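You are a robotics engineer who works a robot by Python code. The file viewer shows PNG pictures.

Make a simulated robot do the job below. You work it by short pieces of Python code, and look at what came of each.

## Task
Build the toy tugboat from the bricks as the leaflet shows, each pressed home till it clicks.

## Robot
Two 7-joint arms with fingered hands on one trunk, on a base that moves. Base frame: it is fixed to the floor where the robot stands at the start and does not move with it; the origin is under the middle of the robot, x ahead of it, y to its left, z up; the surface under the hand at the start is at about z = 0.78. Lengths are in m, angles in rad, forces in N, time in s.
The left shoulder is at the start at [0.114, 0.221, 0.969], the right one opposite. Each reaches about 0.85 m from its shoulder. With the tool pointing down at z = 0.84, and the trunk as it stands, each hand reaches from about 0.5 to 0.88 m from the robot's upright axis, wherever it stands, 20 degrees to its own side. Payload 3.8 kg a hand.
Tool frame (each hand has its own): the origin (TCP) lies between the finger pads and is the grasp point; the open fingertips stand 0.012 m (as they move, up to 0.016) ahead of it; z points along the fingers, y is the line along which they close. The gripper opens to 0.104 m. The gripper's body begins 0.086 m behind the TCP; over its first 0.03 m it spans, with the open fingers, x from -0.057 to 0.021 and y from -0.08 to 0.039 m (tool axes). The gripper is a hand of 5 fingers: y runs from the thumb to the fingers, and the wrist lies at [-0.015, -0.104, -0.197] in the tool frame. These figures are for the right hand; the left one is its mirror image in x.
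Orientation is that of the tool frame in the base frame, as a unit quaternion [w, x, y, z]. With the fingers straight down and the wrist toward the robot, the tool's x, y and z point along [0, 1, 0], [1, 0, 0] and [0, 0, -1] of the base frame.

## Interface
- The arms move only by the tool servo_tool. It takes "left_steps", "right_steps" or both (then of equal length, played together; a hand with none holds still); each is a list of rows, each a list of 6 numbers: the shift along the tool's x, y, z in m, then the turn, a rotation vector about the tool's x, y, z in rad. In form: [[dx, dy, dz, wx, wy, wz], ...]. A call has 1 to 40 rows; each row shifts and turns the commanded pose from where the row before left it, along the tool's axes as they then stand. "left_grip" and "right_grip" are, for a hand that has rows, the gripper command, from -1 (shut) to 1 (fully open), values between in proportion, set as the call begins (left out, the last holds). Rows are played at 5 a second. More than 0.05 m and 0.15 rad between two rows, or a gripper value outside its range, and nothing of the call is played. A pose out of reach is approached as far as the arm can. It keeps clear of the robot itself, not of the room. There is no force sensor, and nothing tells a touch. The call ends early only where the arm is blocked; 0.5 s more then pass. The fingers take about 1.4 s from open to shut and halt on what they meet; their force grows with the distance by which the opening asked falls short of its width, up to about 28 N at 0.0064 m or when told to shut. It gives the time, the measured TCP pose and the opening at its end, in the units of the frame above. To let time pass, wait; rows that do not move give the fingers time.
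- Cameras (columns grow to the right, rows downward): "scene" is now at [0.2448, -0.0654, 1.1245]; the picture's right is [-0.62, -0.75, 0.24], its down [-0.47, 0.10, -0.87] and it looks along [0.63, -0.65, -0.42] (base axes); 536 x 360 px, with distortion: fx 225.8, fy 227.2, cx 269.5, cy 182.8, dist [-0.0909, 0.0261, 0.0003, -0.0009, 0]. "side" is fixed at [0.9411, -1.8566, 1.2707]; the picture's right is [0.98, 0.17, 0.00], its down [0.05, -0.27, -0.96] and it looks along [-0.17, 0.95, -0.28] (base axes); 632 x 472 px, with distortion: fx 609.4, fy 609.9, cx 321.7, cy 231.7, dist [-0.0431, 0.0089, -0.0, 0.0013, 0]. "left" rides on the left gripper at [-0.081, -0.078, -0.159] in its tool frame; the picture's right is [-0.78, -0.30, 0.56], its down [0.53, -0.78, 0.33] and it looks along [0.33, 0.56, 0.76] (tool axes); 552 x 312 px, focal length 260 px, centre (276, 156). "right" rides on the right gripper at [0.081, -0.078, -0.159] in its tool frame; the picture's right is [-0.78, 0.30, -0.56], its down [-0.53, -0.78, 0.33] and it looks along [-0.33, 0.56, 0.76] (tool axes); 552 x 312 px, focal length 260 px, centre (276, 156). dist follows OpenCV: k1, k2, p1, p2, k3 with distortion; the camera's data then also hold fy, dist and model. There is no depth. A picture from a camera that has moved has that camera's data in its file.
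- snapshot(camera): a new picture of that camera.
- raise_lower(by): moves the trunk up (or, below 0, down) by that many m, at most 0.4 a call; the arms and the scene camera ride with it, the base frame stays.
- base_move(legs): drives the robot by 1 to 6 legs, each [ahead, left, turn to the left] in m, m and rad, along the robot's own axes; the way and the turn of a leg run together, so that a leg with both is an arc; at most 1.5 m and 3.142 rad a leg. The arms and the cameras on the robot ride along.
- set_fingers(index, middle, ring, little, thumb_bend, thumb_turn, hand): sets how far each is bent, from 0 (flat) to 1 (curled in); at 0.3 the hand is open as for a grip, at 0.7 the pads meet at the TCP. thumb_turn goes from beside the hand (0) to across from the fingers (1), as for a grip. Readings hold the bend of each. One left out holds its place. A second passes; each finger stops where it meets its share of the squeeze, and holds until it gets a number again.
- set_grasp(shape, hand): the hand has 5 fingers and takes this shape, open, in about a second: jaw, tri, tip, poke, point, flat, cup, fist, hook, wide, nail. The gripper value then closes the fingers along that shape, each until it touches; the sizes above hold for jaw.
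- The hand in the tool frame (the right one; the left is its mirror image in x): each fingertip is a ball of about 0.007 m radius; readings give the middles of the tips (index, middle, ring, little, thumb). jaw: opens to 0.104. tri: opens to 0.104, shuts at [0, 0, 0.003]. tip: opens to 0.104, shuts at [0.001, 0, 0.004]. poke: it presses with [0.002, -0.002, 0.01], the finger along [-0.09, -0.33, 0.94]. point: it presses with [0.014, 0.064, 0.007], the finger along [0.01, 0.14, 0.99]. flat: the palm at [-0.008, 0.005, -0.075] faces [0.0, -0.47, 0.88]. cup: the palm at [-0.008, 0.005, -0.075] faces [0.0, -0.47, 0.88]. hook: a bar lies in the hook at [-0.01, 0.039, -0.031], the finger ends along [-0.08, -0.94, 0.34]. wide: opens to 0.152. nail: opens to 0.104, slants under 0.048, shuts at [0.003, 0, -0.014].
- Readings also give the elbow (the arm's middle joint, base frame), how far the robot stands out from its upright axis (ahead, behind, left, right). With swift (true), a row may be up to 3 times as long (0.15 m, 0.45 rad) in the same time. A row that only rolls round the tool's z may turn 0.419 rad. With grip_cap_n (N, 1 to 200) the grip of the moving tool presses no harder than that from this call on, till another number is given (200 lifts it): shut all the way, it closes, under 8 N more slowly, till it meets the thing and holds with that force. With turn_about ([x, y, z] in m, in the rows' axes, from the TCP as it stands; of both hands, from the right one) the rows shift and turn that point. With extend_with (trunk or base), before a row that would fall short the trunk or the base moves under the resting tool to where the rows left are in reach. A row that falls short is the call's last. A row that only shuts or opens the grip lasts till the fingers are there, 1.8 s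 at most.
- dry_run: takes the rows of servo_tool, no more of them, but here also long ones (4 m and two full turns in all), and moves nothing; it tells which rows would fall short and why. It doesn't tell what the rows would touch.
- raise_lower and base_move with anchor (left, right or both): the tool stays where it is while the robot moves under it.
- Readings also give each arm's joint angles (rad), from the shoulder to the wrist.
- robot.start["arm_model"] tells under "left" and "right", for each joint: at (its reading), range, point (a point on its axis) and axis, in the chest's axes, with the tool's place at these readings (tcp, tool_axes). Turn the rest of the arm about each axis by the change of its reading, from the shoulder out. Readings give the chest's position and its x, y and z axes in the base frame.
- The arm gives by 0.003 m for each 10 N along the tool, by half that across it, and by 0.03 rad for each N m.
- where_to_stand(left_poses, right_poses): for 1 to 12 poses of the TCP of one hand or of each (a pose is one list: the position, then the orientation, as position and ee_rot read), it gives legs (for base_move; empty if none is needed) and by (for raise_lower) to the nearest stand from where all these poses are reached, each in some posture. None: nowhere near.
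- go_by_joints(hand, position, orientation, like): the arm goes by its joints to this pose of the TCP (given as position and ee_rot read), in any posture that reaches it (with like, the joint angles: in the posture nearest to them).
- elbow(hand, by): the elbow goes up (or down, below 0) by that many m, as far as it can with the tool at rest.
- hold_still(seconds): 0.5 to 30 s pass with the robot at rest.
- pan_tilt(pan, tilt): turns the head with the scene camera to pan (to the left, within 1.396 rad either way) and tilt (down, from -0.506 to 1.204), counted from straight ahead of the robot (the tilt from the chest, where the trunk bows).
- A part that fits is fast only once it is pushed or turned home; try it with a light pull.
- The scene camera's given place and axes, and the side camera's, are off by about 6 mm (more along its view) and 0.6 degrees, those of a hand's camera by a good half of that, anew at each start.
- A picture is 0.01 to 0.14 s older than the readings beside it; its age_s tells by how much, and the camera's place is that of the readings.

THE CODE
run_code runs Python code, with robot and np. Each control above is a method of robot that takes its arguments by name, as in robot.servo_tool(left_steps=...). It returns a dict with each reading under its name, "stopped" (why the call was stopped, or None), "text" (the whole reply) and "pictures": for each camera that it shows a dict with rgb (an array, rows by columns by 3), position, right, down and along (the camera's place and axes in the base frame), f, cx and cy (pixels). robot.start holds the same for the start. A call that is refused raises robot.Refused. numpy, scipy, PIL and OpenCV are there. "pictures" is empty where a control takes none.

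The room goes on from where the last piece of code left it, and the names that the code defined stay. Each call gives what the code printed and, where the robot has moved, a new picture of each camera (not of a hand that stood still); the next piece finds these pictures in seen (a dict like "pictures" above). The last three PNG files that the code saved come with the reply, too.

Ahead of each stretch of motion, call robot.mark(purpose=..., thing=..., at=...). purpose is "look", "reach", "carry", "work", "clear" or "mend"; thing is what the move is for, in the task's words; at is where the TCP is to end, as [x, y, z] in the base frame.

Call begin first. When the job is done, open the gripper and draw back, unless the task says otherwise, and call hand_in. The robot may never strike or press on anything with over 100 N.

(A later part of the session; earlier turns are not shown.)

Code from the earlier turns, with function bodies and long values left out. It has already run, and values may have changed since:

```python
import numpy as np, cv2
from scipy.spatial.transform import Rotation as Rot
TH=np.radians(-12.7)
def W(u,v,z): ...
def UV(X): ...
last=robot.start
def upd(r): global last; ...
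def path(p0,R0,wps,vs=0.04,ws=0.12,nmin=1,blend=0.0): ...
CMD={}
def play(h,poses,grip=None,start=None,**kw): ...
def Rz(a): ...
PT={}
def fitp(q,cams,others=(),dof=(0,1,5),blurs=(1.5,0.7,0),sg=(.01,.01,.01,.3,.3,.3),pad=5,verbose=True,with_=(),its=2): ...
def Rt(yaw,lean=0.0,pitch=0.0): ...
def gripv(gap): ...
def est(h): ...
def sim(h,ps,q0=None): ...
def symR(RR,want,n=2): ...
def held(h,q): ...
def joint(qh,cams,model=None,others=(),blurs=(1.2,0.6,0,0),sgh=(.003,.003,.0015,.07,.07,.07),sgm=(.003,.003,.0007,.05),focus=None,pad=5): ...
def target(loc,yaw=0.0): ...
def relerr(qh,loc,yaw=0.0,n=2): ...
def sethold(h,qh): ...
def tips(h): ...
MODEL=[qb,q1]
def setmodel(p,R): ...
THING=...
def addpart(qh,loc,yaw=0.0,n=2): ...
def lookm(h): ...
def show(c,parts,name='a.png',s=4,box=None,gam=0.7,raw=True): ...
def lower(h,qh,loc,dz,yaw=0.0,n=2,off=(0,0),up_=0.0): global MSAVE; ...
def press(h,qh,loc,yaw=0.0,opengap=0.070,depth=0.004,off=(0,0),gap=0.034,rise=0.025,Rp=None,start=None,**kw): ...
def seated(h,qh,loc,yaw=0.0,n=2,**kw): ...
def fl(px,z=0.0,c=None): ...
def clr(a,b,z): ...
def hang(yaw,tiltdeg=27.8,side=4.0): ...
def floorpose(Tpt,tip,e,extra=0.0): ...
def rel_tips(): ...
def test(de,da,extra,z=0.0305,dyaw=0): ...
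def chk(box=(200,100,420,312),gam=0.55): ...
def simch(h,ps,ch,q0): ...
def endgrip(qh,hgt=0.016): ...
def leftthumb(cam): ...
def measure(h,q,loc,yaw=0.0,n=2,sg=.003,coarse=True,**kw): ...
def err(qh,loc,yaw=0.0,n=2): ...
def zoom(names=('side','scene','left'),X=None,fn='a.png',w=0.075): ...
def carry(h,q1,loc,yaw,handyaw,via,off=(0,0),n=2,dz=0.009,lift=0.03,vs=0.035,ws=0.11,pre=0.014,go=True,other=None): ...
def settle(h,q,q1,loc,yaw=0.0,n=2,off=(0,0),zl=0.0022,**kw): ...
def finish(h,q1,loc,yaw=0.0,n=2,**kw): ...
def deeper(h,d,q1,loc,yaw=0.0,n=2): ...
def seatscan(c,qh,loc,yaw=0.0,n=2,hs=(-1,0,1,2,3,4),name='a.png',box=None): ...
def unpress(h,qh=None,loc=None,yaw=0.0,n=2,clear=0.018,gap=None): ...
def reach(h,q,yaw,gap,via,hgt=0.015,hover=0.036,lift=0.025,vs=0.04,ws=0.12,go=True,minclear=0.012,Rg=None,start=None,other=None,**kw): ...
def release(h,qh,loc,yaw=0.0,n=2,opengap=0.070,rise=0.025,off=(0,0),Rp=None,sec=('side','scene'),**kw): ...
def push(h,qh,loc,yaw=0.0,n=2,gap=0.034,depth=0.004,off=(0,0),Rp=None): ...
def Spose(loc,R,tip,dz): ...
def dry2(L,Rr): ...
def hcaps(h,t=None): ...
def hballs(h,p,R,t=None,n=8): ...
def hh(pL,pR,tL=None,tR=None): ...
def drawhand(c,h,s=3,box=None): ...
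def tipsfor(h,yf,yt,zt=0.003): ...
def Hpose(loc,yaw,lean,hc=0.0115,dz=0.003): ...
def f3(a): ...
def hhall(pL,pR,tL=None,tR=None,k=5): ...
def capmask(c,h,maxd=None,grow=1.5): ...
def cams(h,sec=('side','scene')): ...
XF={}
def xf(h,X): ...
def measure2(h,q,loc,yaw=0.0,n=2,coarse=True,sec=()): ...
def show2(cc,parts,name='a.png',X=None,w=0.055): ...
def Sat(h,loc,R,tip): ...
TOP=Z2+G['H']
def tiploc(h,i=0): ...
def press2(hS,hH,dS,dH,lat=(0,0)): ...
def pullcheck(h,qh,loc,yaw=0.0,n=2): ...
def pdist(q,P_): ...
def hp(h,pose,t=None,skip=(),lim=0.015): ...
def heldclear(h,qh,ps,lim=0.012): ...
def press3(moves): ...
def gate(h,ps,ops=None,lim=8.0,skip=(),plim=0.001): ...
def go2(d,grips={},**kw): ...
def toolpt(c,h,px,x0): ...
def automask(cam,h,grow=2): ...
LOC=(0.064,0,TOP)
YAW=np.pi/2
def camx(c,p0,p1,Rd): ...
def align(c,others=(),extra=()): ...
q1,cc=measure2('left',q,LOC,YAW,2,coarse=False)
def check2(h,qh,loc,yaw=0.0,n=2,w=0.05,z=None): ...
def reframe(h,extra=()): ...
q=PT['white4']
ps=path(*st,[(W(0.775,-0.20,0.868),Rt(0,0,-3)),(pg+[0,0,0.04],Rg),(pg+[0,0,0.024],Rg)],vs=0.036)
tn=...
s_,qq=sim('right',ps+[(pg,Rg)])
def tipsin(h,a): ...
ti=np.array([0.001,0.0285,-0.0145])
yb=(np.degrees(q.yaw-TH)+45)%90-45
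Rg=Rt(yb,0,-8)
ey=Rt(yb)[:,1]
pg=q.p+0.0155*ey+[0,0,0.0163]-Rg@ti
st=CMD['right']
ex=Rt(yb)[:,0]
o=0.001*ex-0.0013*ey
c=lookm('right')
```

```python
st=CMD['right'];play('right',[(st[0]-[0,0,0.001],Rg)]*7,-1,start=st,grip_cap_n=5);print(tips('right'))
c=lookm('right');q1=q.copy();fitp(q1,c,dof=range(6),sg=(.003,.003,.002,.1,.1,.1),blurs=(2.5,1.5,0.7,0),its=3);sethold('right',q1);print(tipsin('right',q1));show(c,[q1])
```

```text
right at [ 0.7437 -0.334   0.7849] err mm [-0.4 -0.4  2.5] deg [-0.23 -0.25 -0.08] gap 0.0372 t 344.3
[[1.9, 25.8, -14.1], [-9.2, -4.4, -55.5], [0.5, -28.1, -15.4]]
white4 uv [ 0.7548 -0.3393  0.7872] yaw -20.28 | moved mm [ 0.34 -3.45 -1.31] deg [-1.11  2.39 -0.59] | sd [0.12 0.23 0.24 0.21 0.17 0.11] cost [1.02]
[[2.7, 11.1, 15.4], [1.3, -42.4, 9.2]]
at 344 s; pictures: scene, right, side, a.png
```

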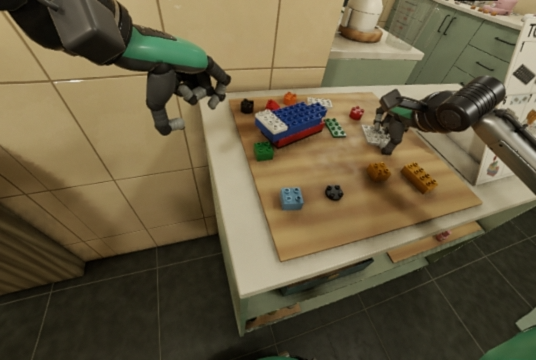

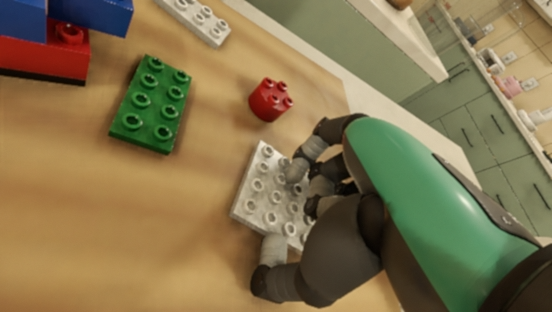

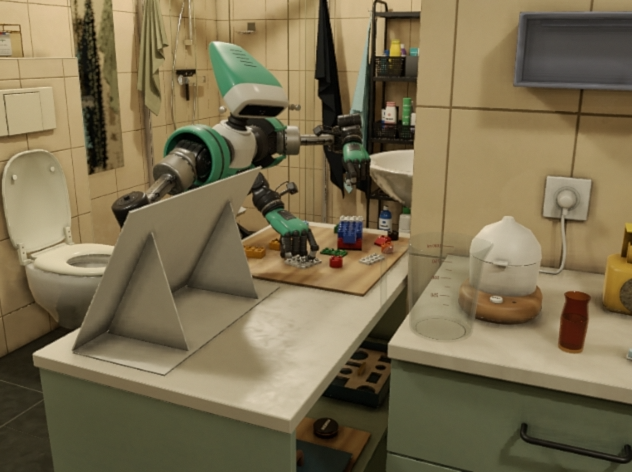

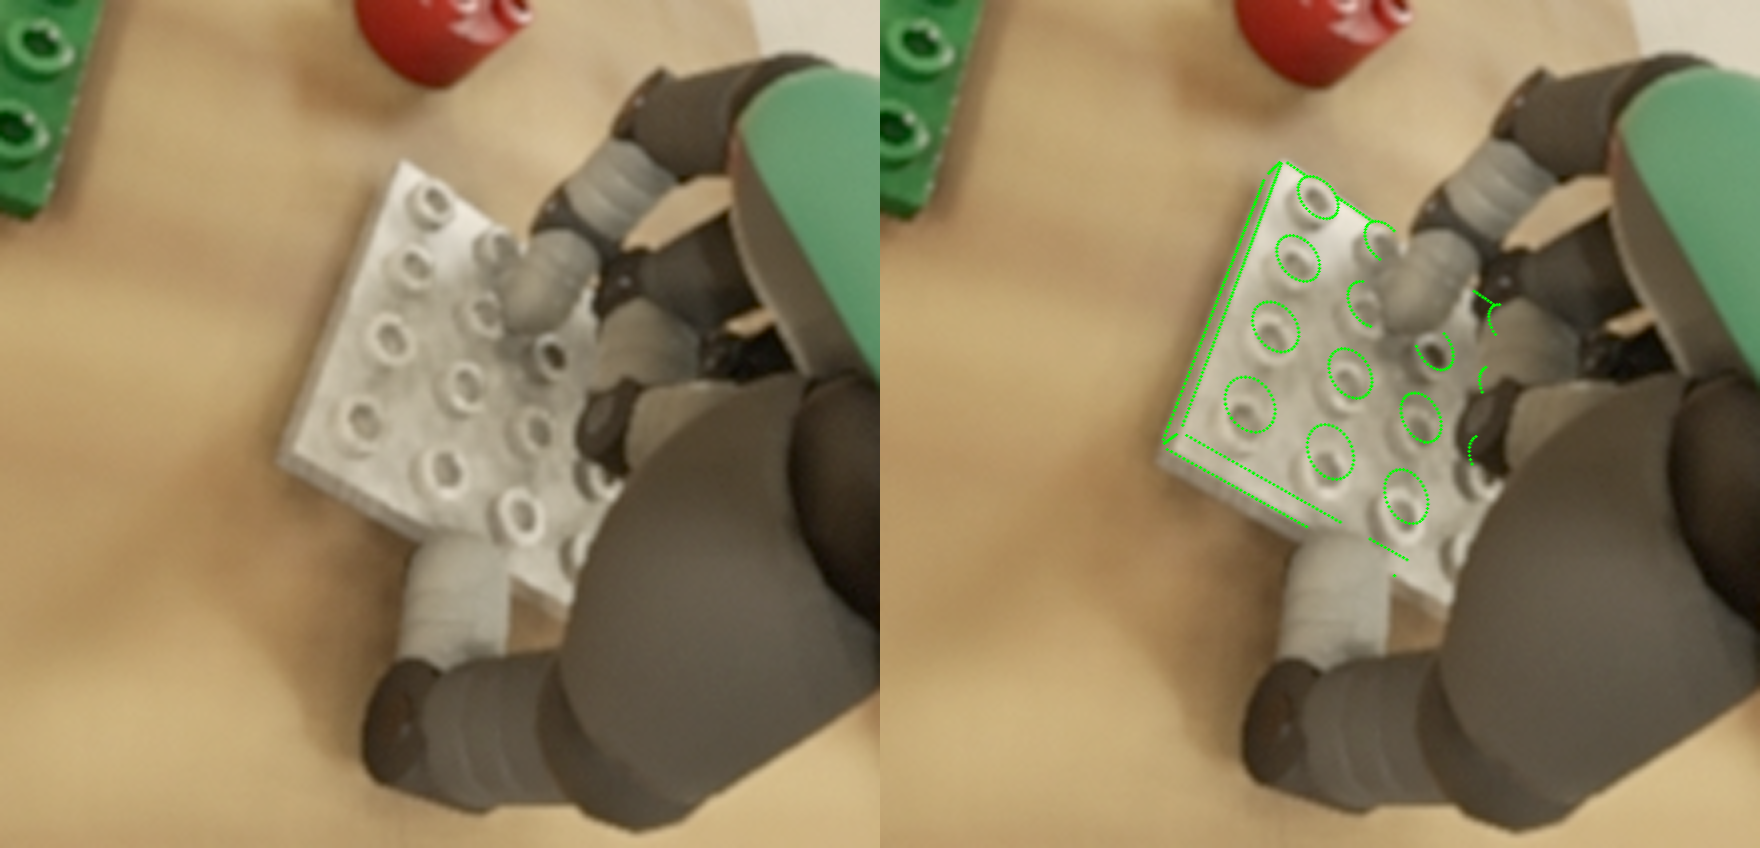

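```python
q1=q.copy();q1.p=q.p-0.002*ey;fitp(q1,c,dof=(0,1,2,5),sg=(.003,.003,.001,.1,.1,.1),blurs=(1.5,0.7,0),its=3);sethold('right',q1);print(tipsin('right',q1))
st=CMD['right'];robot.mark(purpose='carry',thing=THING['white4'],at=[float(x) for x in target((0.016,0,TOP))[0]])
play('right',[(st[0]+[0,0,z],st[1]) for z in (0,0.003,0.011,0.018)],start=st);print(tips('right'))
def fitheld(h,q,c,tilts=(0,-4,4),dzs=(0,0.002)):
    best=None;R=est(h)[1]
    for tl in tilts:
        for dz in dzs:
            qq=held(h,q);qq.R=Rot.from_rotvec(R[:,0]*np.radians(tl)).as_matrix()@qq.R;qq.p=qq.p-[0,0,dz]
            vs=fitp(qq,c,dof=range(6),sg=(.002,.002,.002,.07,.07,.05),blurs=(2.5,1.5,0.7,0),its=3,verbose=False)
            if best is None or vs[0].cost<best[0]: best=(vs[0].cost,qq)
    qq=best[1];p,R=est(h);print('cost',round(float(best[0]),2),'in tool',np.round(R.T@(qq.p-p)*1e3,1),'up',np.round(np.degrees(UV(qq.R[:,2])[:2]),1),'z',qq.p[2].round(4));return qq
c=lookm('right');qq=fitheld('right',q,c);show(c,[qq]);zoom(names=('side','scene'),X=q.p+[0,0,0.015],fn='b.png',w=0.06)
```

```text
white4 uv [ 0.7514 -0.3363  0.7898] yaw -19.49 | moved mm [-1.21 -1.15  1.31] deg [0.   0.   0.16] | sd [0.03 0.06 0.07 0.04] cost [0.73]
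[[1.0, 15.3, 12.8], [-0.3, -38.2, 6.5]]
right at [ 0.7456 -0.3337  0.8006] err mm [ 1.5 -0.1  0.2] deg [-0.23 -0.08  0.02] gap 0.0362 t 345.5
[[1.9, 24.4, -13.7], [-9.5, -3.0, -53.6], [0.5, -28.1, -15.4]]
cost 0.8 in tool [ 0.2  9.1 -2.3] up [0.1 1.6] z 0.8048
at 346 s; pictures: scene, right, side, a.png, b.png
```

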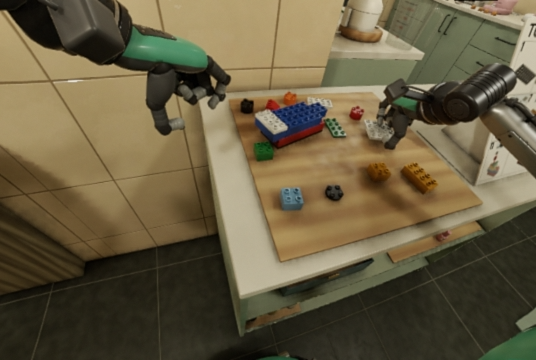

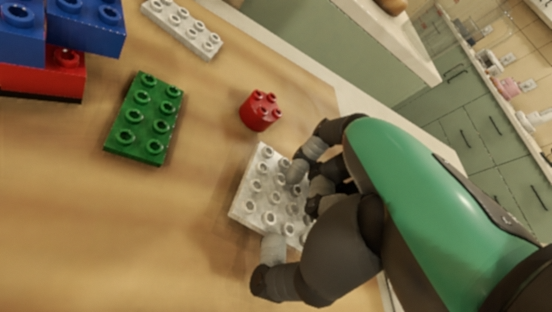

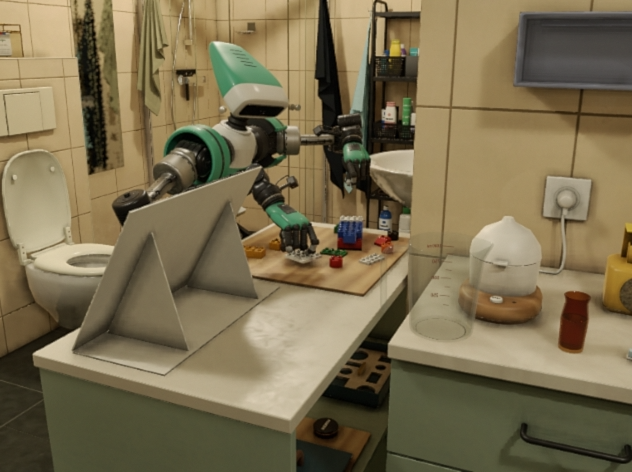

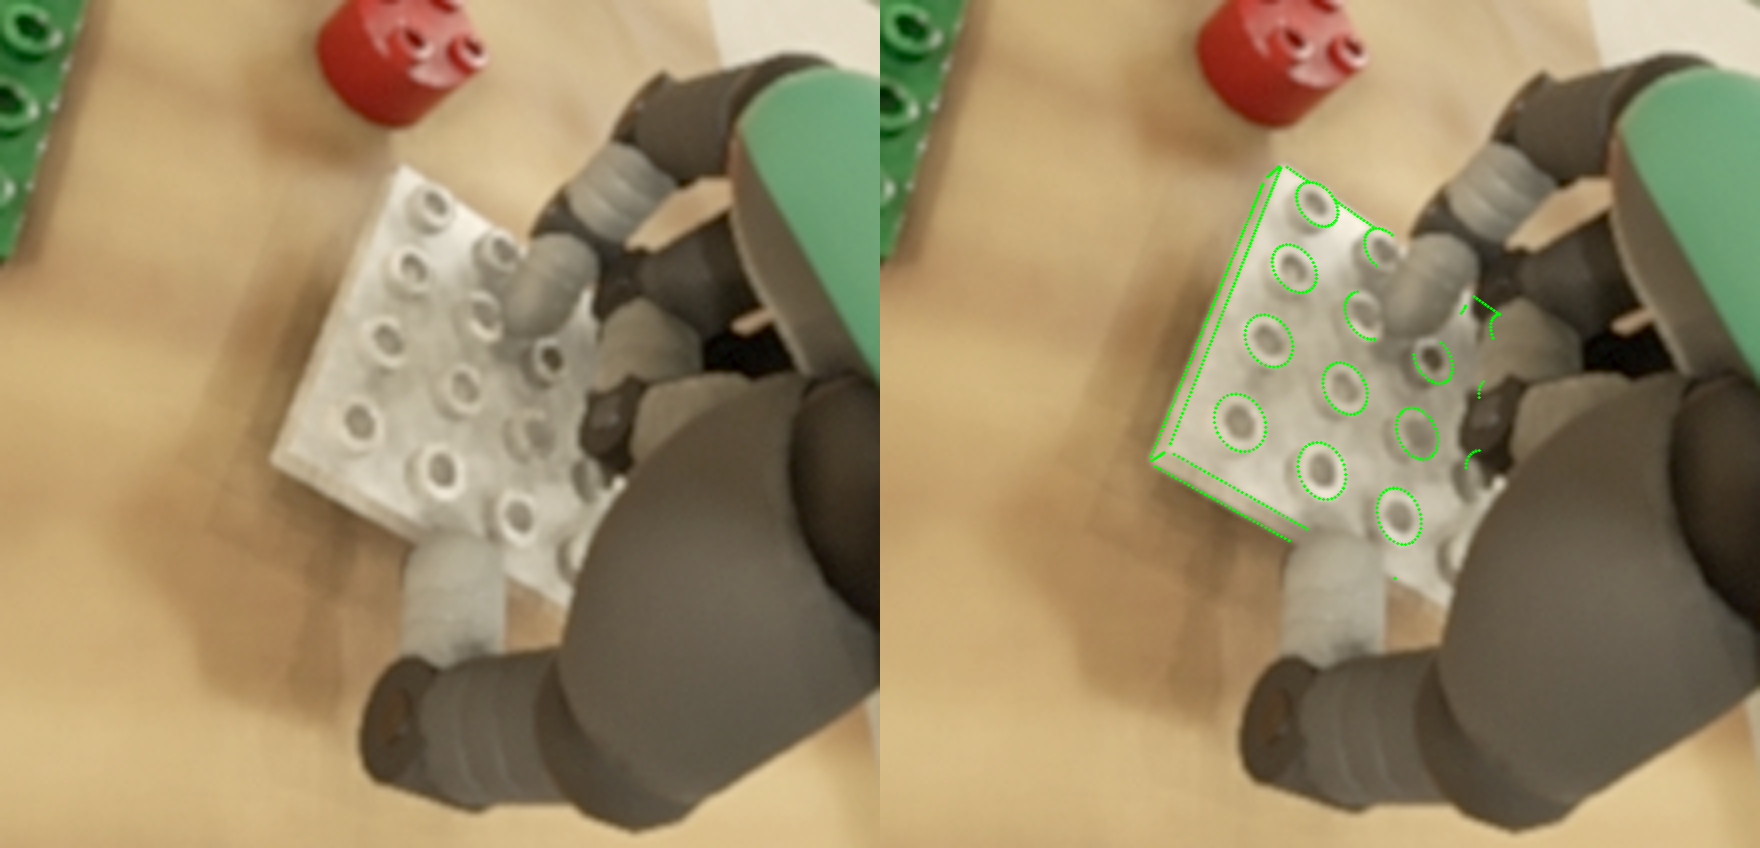

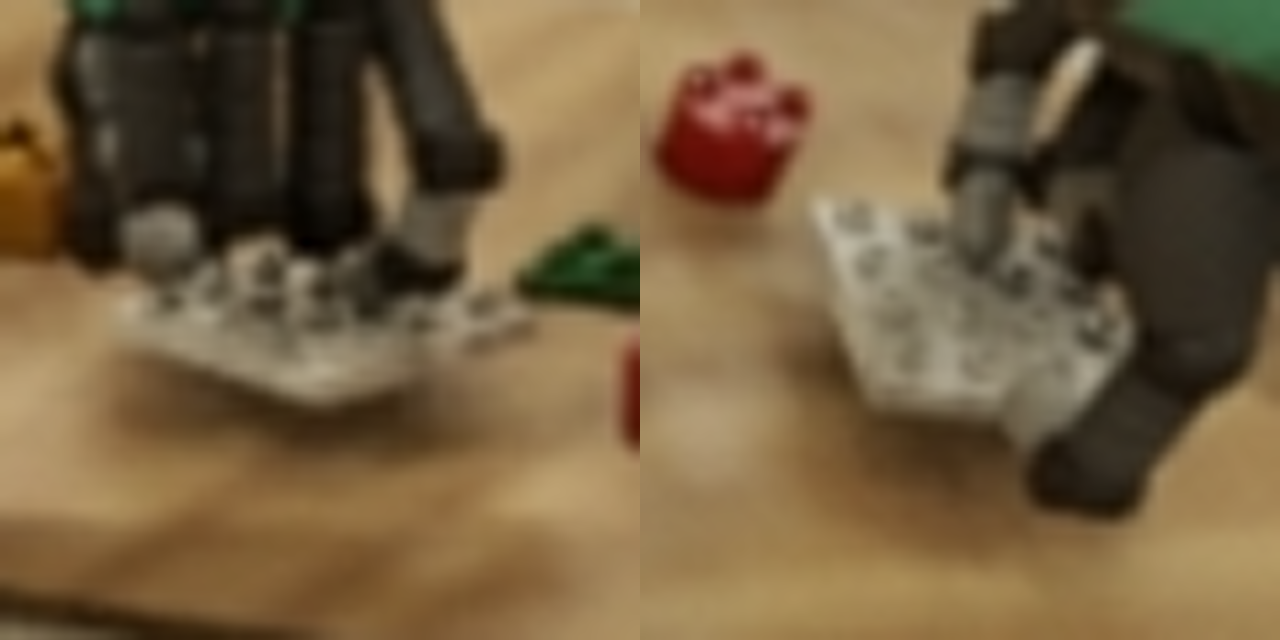

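```python
sethold('right',qq);q1=qq;LOC=(0.016,0,TOP);YAW=0.0;my=np.degrees(MODEL[0].yaw-TH)
setmodel(np.r_[MODEL[0].p[:2],0.7882],Rz(MODEL[0].yaw))
via=[(W(0.765,-0.265,0.848),Rt(0,0,-8)),(W(0.785,-0.17,0.856),Rt(14,0,-8))]
kw=dict(off=(-0.002,0),n=4,dz=0.012,lift=0.016,pre=0.008,vs=0.032)
ps=carry('right',q1,LOC,YAW,my-90,via,go=False,**kw)
hc=heldclear('right',q1,ps);print(hc);gate('right',ps,skip=('white4',))
if min(d for d,_ in hc[:-3])>=7:
    carry('right',q1,LOC,YAW,my-90,via,**kw)
    q1,cc=measure2('right',q,LOC,YAW,4);show2(cc,MODEL+[q1],w=0.06)
```

```text
rows 13 ikerr 0.0002 clear [0.106 0.11 ] elbow [ 0.44  -0.364  0.869] minz 0.869 [ 1.12  0.99 -0.46  2.05  1.06 -1.35  0.38]
[(23, 'rround'), (29, 'rround'), (39, 'rround'), (33, 'blue2'), (16, 'blue2'), (19, 'blueD'), (21, 'blueC'), (21, 'blueC'), (18, 'blueC'), (10, 'whiteA'), (7, 'whiteA'), (3, 'whiteA'), (2, 'whiteA')]
hands min 109.5 hits []
rows 13 ikerr 0.0002 clear [0.106 0.11 ] elbow [ 0.44  -0.364  0.869] minz 0.869 [ 1.12  0.99 -0.46  2.05  1.06 -1.35  0.38]
right [ 0.7893 -0.1267  0.8419] t 348.5 [[1.8, 24.8, -13.0], [-9.5, -3.0, -53.6], [2.2, -27.2, -14.3]] elbow [ 0.411  -0.3647  1.112 ]
model [ 0.8008 -0.1386  0.7877] 108.14 moved [ 0.26 -0.23 -0.45] 0.05 | held moved [ 0.41 -0.29 -0.91] [-1.67 -4.1   1.08] sd [0.05 0.03 0.06] [0.07 0.06 0.04] cams [] [0.69]
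align left [ 2.9  2.9 -1.5] [ 0.28 -0.05 -0.19] 0.96
model [ 0.8009 -0.1386  0.7876] 108.14 moved [ 0.07  0.   -0.14] -0.01 | held moved [-0.34  0.05  0.4 ] [-0.21  0.25 -0.15] sd [0.04 0.03 0.04] [0.05 0.05 0.04] cams [-0.4  0.2] [0.7, 0.98]
white4 vs seat (model axes) mm [-2.71 -0.38 10.44] deg [-2.57  2.96  0.77]
held [-0.2  9.2 -1.8]
at 348 s; pictures: scene, right, side, a.png
```

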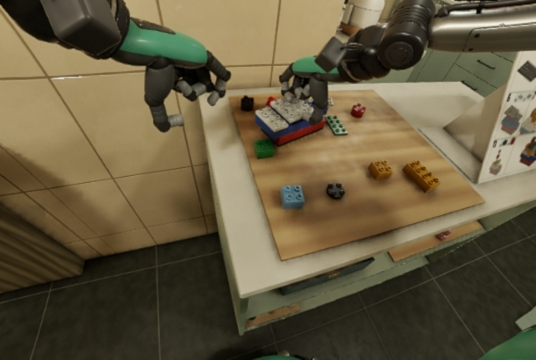

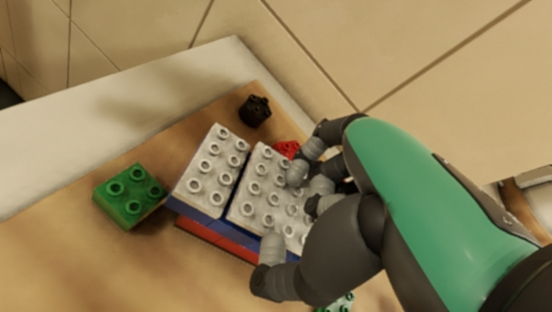

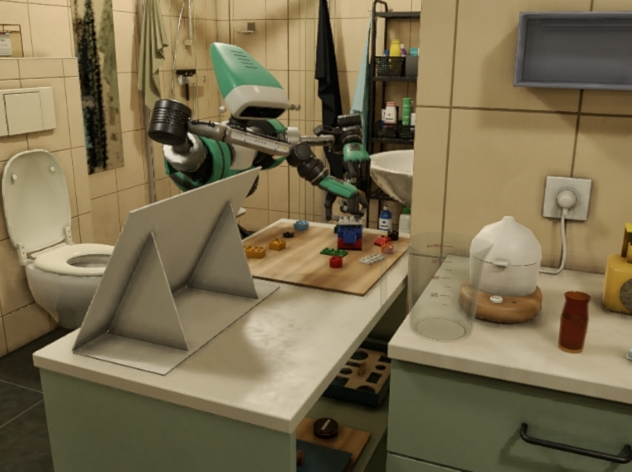

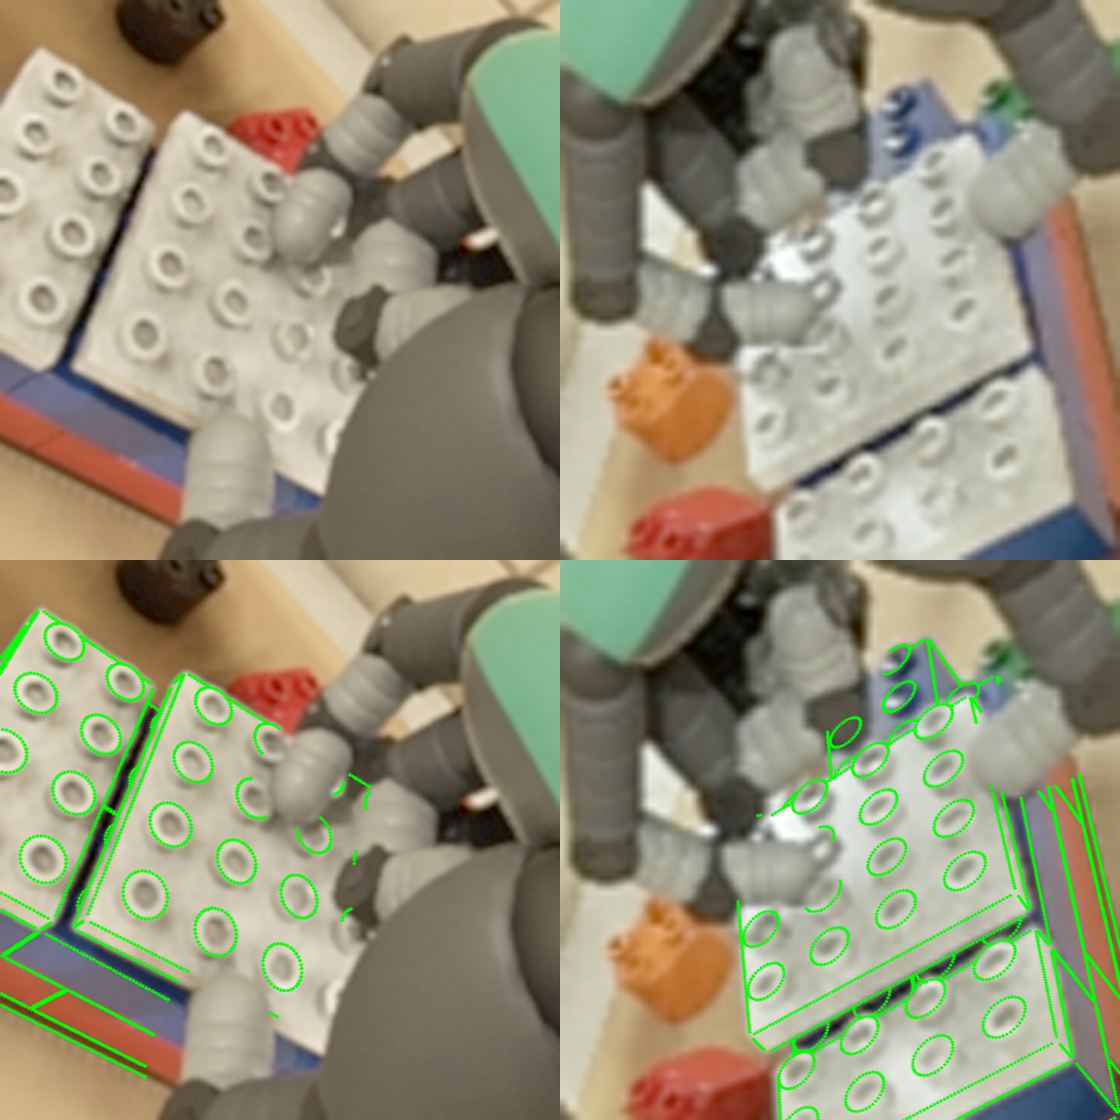

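```python
lower('right',q1,LOC,0.0025,YAW,4,off=(-0.0005,0));print(tips('right'))
cc=cams('right',sec=('left',));q1=held('right',q);joint(q1,cc[:1],sgh=(.002,.002,.002,.05,.05,.05));relerr(q1,LOC,YAW,4);sethold('right',q1);cc[1]=camx(cc[1],*XF['left']);show2(cc,MODEL+[q1],w=0.06)
```

```text
right at [ 0.7898 -0.1244  0.8365] err mm [2.4 1.9 4.1] deg [ 0.25 -0.5  -0.1 ] gap 0.0356 t 349.6
[[1.8, 24.8, -13.0], [-9.5, -3.0, -53.6], [0.5, -27.3, -15.1]]
model [ 0.8009 -0.1376  0.7881] 107.73 moved [-0.02  1.    0.5 ] -0.41 | held moved [-0.23  0.24  0.23] [ 0.5  -0.36 -0.48] sd [0.03 0.01 0.04] [0.06 0.05 0.03] cams [] [0.69]
white4 vs seat (model axes) mm [0.06 0.41 4.32] deg [-0.81 -0.5  -0.21]
at 350 s; pictures: scene, right, side, a.png
```

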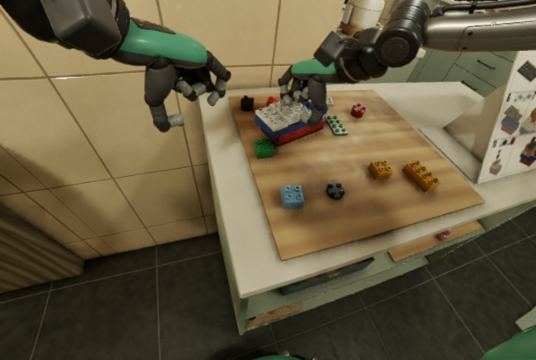

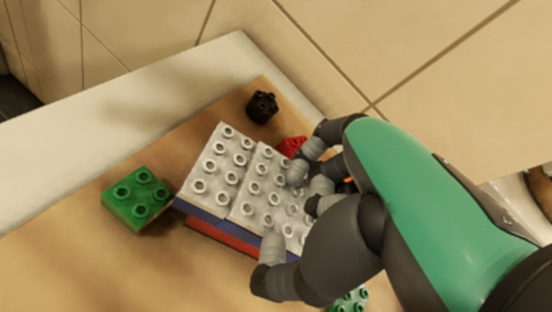

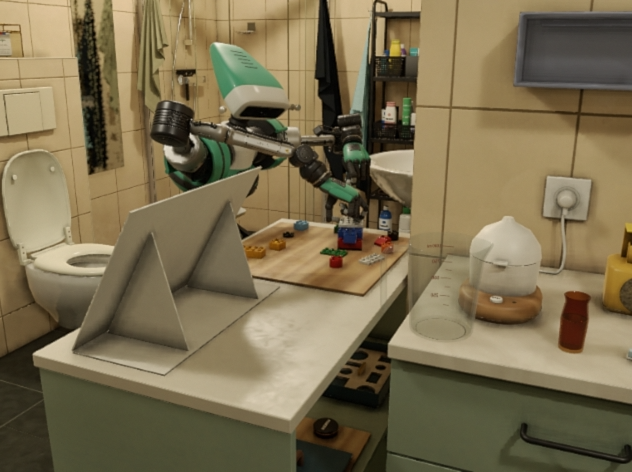

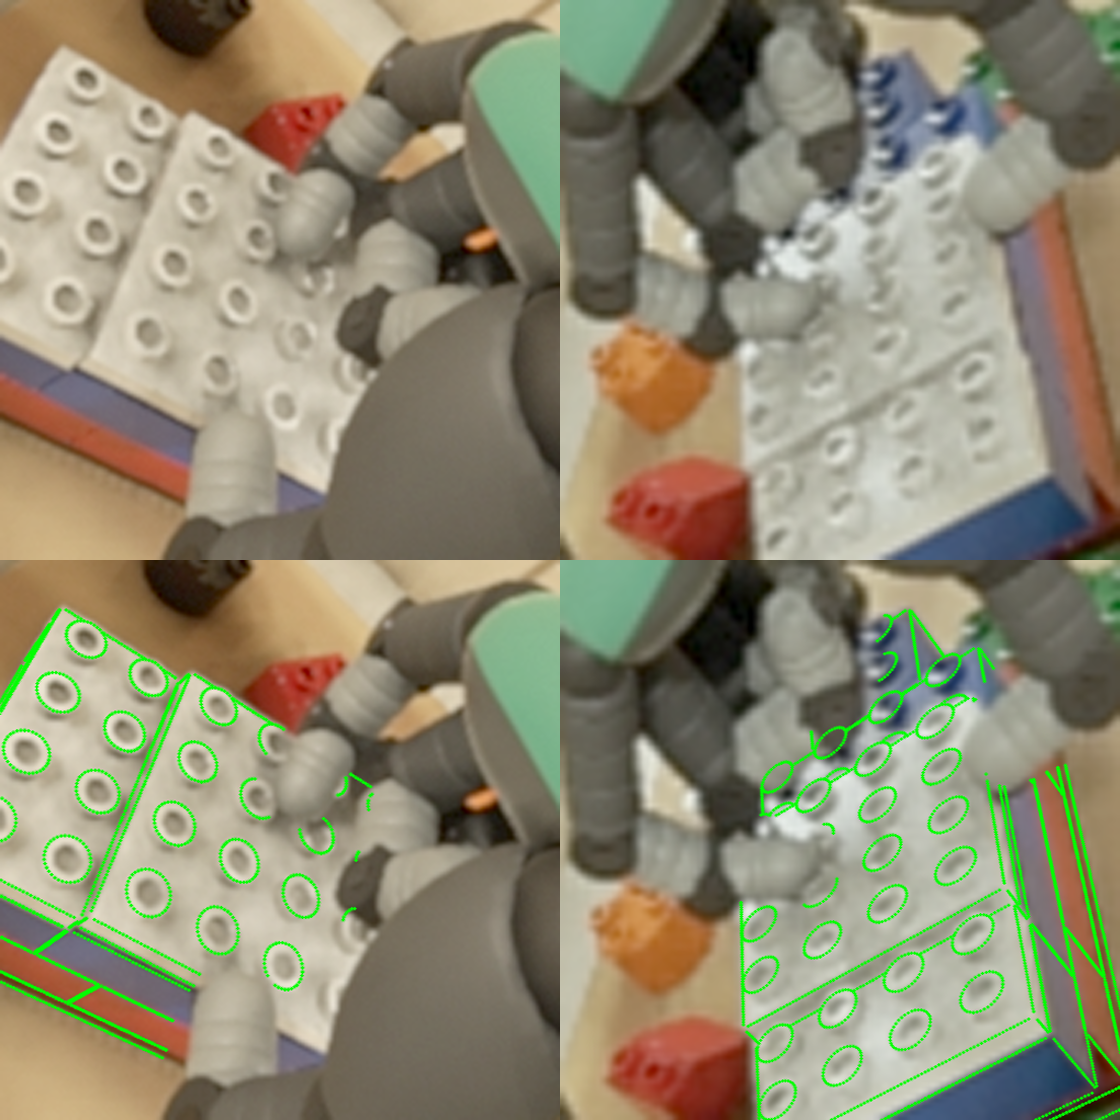

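```python
st=CMD['right'];p0=st[0]-[0,0,0.0006]
robot.mark(purpose='clear',thing=THING['white4'],at=[float(x) for x in p0+[0,0,0.034]])
play('right',[(p0+[0,0,z],st[1]) for z in (0,0,0.002,0.006,0.018,0.034)],gripv(0.040),start=st)
def check1(h,qh,loc,yaw=0.0,n=2,w=0.055,z=None,name='a.png'):
    oh='left' if h=='right' else 'right';cc=cams(h,sec=(oh,))
    if z is not None: tp,TR=target(loc,yaw);qh.p=tp+[0,0,z];qh.R=symR(TR,qh.R,n)
    fitp(MODEL[0],cc[0],with_=MODEL[1:]+[qh],dof=(0,1,2,5),sg=(.004,.004,.001,.01,.01,.03),blurs=(3,2,1,0),verbose=False,its=3)
    joint(qh,cc[:1],sgh=(.002,.002,.002,.05,.05,.05));relerr(qh,loc,yaw,n);cc[1]=camx(cc[1],*XF[oh]);show2(cc,MODEL+[qh],name,w=w);return cc
cc=check1('right',q1,LOC,YAW,4,w=0.065,z=0.003)
```

```text
right at [ 0.7872 -0.1236  0.8663] err mm [-0.2  2.8  0.5] deg [ 0.31 -0.4  -0.09] gap 0.0421 t 351.7
model [ 0.8011 -0.139   0.7885] 107.74 moved [ 0.76  0.14 -1.63] 0.17 | held moved [ 0.41 -0.12 -0.44] [ 0.35 -0.56 -0.11] sd [0.04 0.03 0.06] [0.04 0.04 0.02] cams [] [0.66]
white4 vs seat (model axes) mm [-0.13  0.33  4.19] deg [-0.64 -0.16 -0.28]
at 352 s; pictures: scene, right, side, a.png
```

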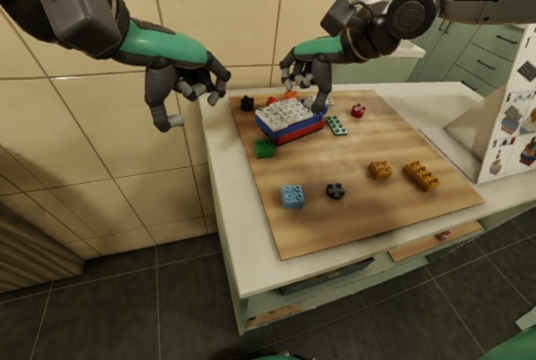

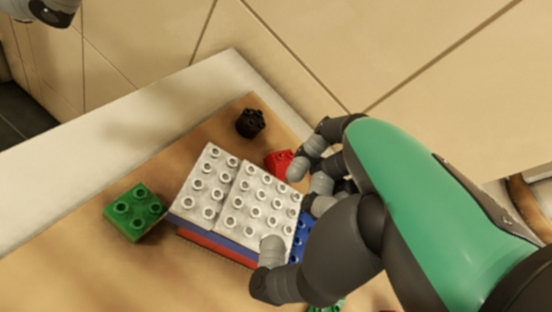

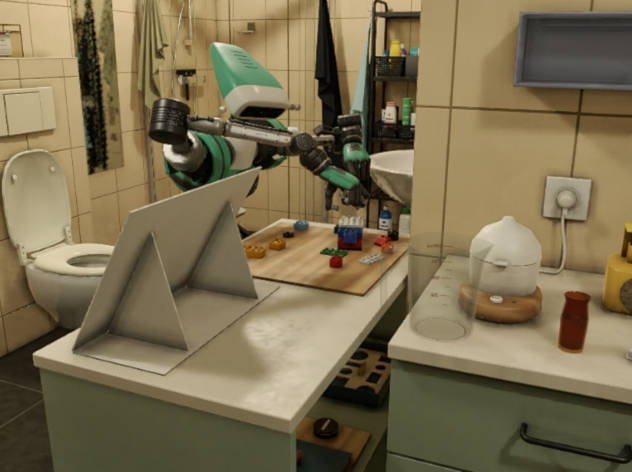

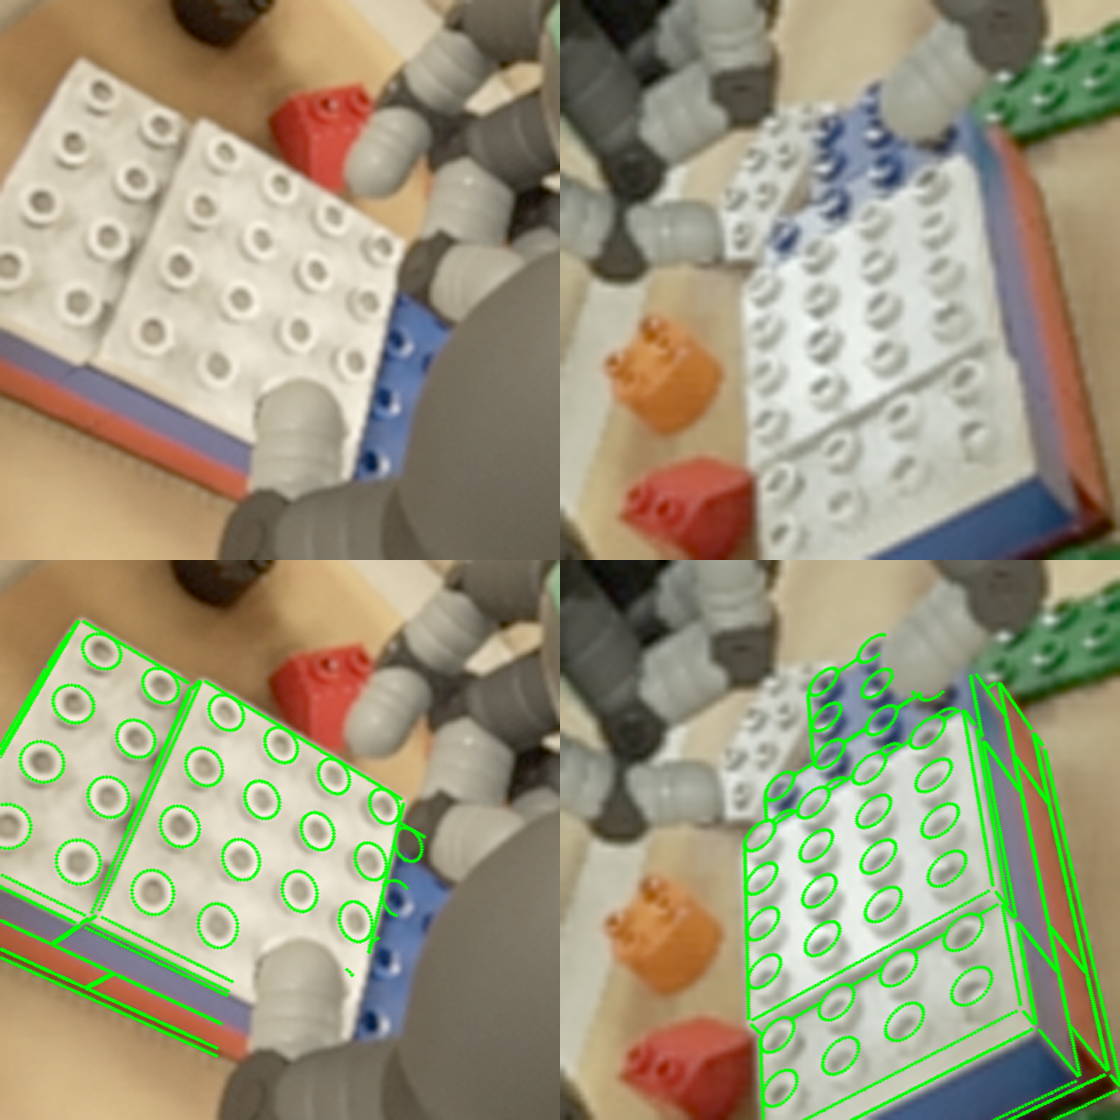

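```python
my=np.degrees(MODEL[0].yaw-TH);Rp=Rt(my-90);pc=target((0.016,0,TOP+q1.h))[0]
robot.mark(purpose='work',thing=THING['white4'],at=[float(x) for x in pc+[0,0,0.015]])
r=upd(robot.set_grasp(shape='tri',hand='right'))
st=est('right');ps=path(*st,[(pc+[0,0,0.028],Rp)],vs=0.004,ws=0.04,nmin=5)
play('right',ps,gripv(0.034),start=st,grip_cap_n=200)
cc=check1('right',q1,LOC,YAW,4,w=0.065);p,R=est('right');print('TCP in model',np.round(MODEL[0].R.T@(p-MODEL[0].p)*1e3,1),tips('right'))
c=push('right',q1,LOC,YAW,4,gap=0.034,depth=-0.002,Rp=Rp);zoom(names=('side','scene','left'),X=q1.p-[0,0,0.005],fn='b.png',w=0.06)
```

```text
right at [ 0.7986 -0.1237  0.8689] err mm [2.4 0.2 1.2] deg [ 0.13 -0.47  0.15] gap 0.0336 t 354.4
model [ 0.8017 -0.1395  0.7885] 107.77 moved [-0.02 -0.05  0.04] -0.01 | held moved [-0.02  0.08  0.07] [ 0.15 -0.11  0.1 ] sd [0.03 0.03 0.06] [0.05 0.06 0.02] cams [] [0.61]
white4 vs seat (model axes) mm [0.   0.28 4.22] deg [-0.78 -0.28 -0.17]
TCP in model [14.2  0.1 78.7] [[8.3, 20.9, 4.2], [-9.2, 22.6, 3.0], [0.8, -23.7, 2.5]]
right at [ 0.7988 -0.1211  0.8582] err mm [ 1.9  3.2 18. ] deg [-0.1  -0.87  0.07] gap 0.0339 t 356.5
pressed: TCP over seated top 19.0 mm, lag 17.0 [[8.1, 23.1, 4.0], [-9.2, 24.6, 4.0], [-1.3, -25.2, 4.2]]
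seat scan [(-1, 0.864), (0, 0.783), (1, 0.683), (2, 0.616), (3, 0.604), (4, 0.686)]
at 357 s; pictures: scene, right, side, a.png, b.png
```

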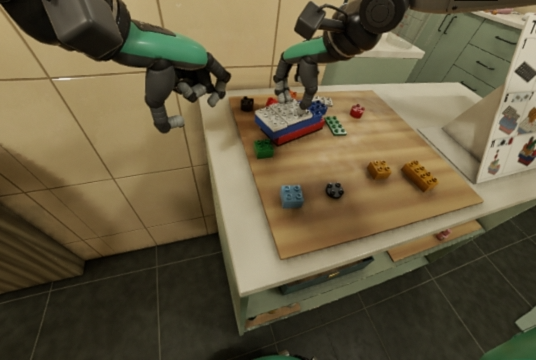

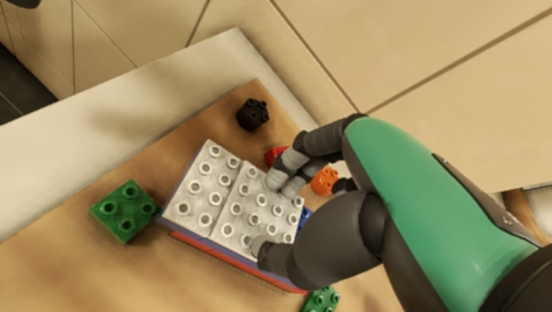

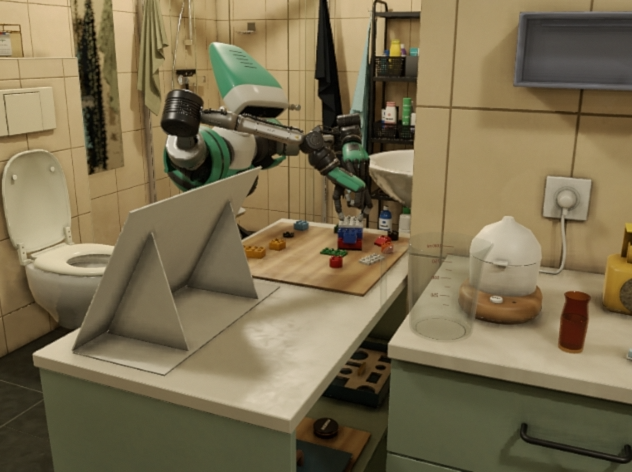

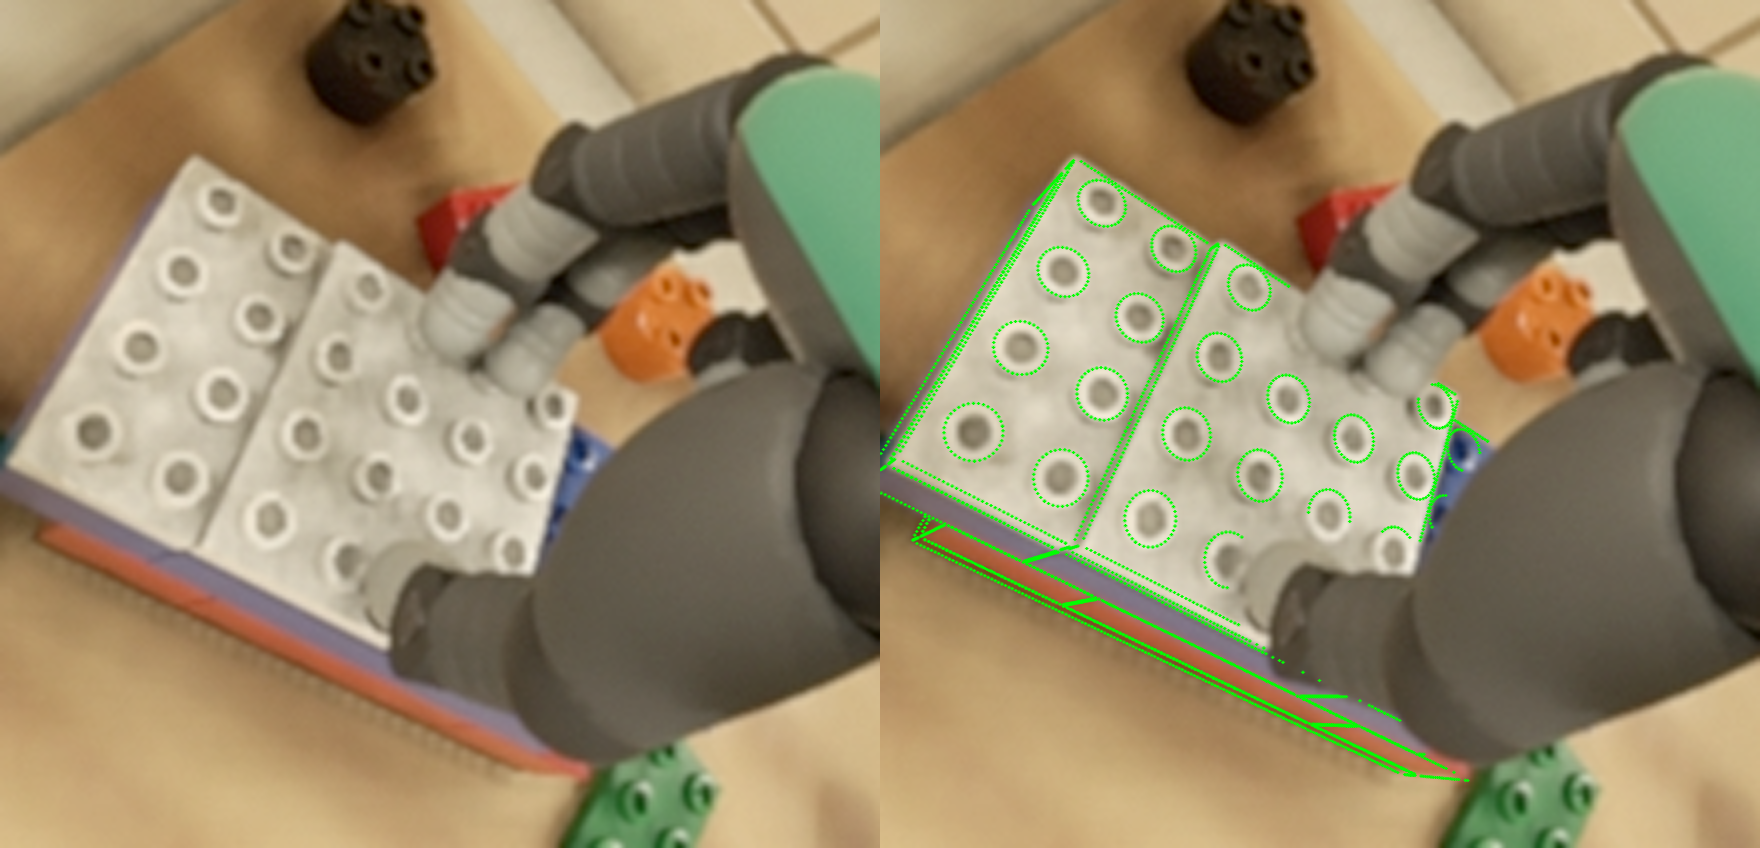

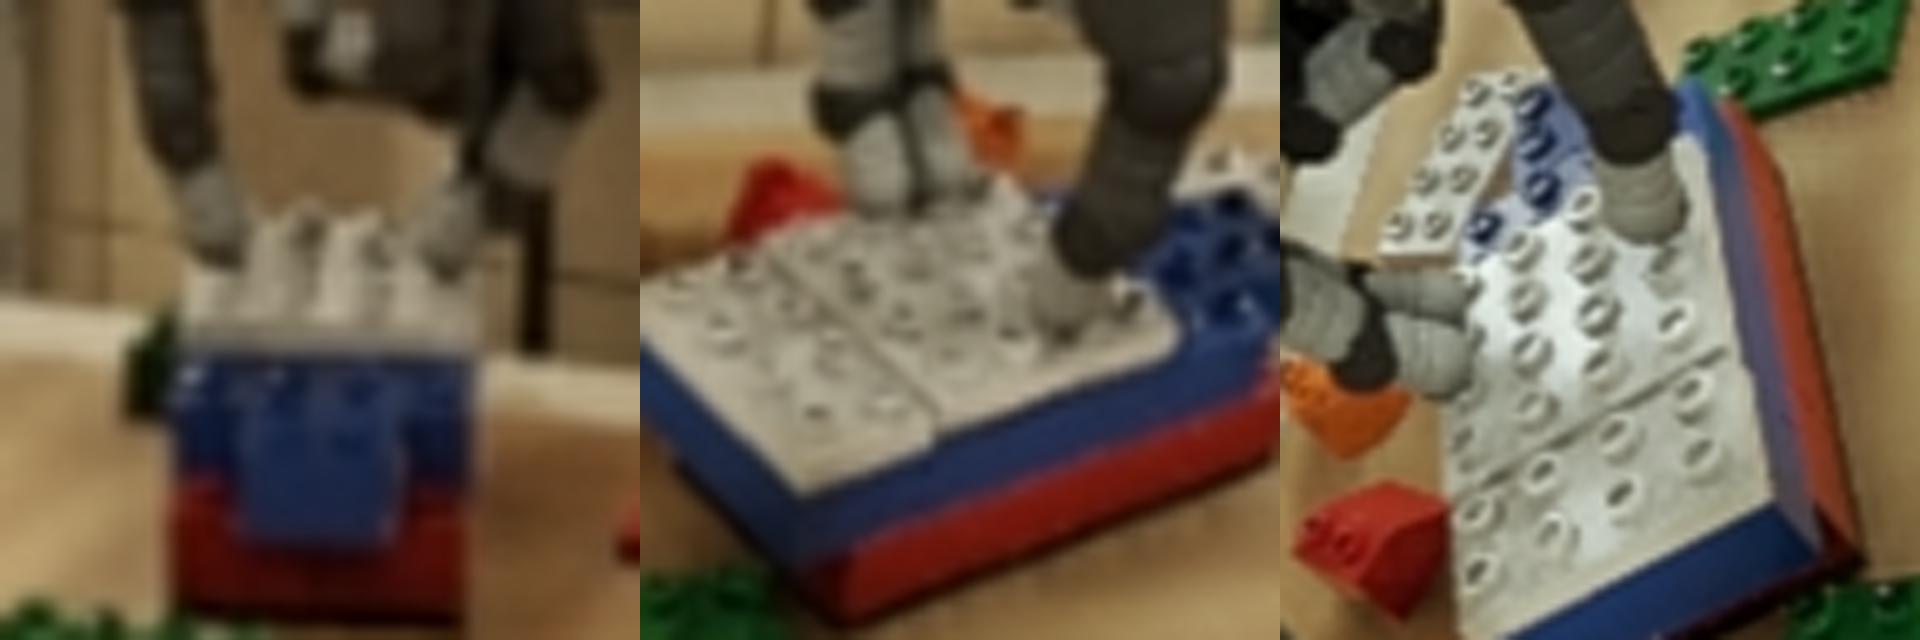

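```python
c=deeper('right',0.0045,q1,LOC,YAW,4);cc=check1('right',q1,LOC,YAW,4,w=0.065,z=0.0015,name='b.png')
```

```text
right at [ 0.7988 -0.1213  0.8581] err mm [ 2.   3.  22.4] deg [-0.01 -1.18  0.07] gap 0.0342 t 357.7
TCP over seated top 19.4 mm, lag 21.9 [[8.1, 23.1, 4.0], [-7.9, 23.9, 4.0], [-1.3, -25.2, 4.2]]
seat scan [(-1, 0.874), (0, 0.774), (1, 0.675), (2, 0.615), (3, 0.615), (4, 0.741)]
model [ 0.8017 -0.1391  0.7893] 107.71 moved [ 0.5  -0.06 -1.7 ] -0.03 | held moved [ 0.01 -0.07  0.4 ] [-0.11 -0.37 -0.23] sd [0.03 0.03 0.05] [0.04 0.06 0.02] cams [] [0.55]
white4 vs seat (model axes) mm [0.13 0.46 3.59] deg [-0.31  0.22 -0.2 ]
at 358 s; pictures: scene, side, a.png, b.png
```

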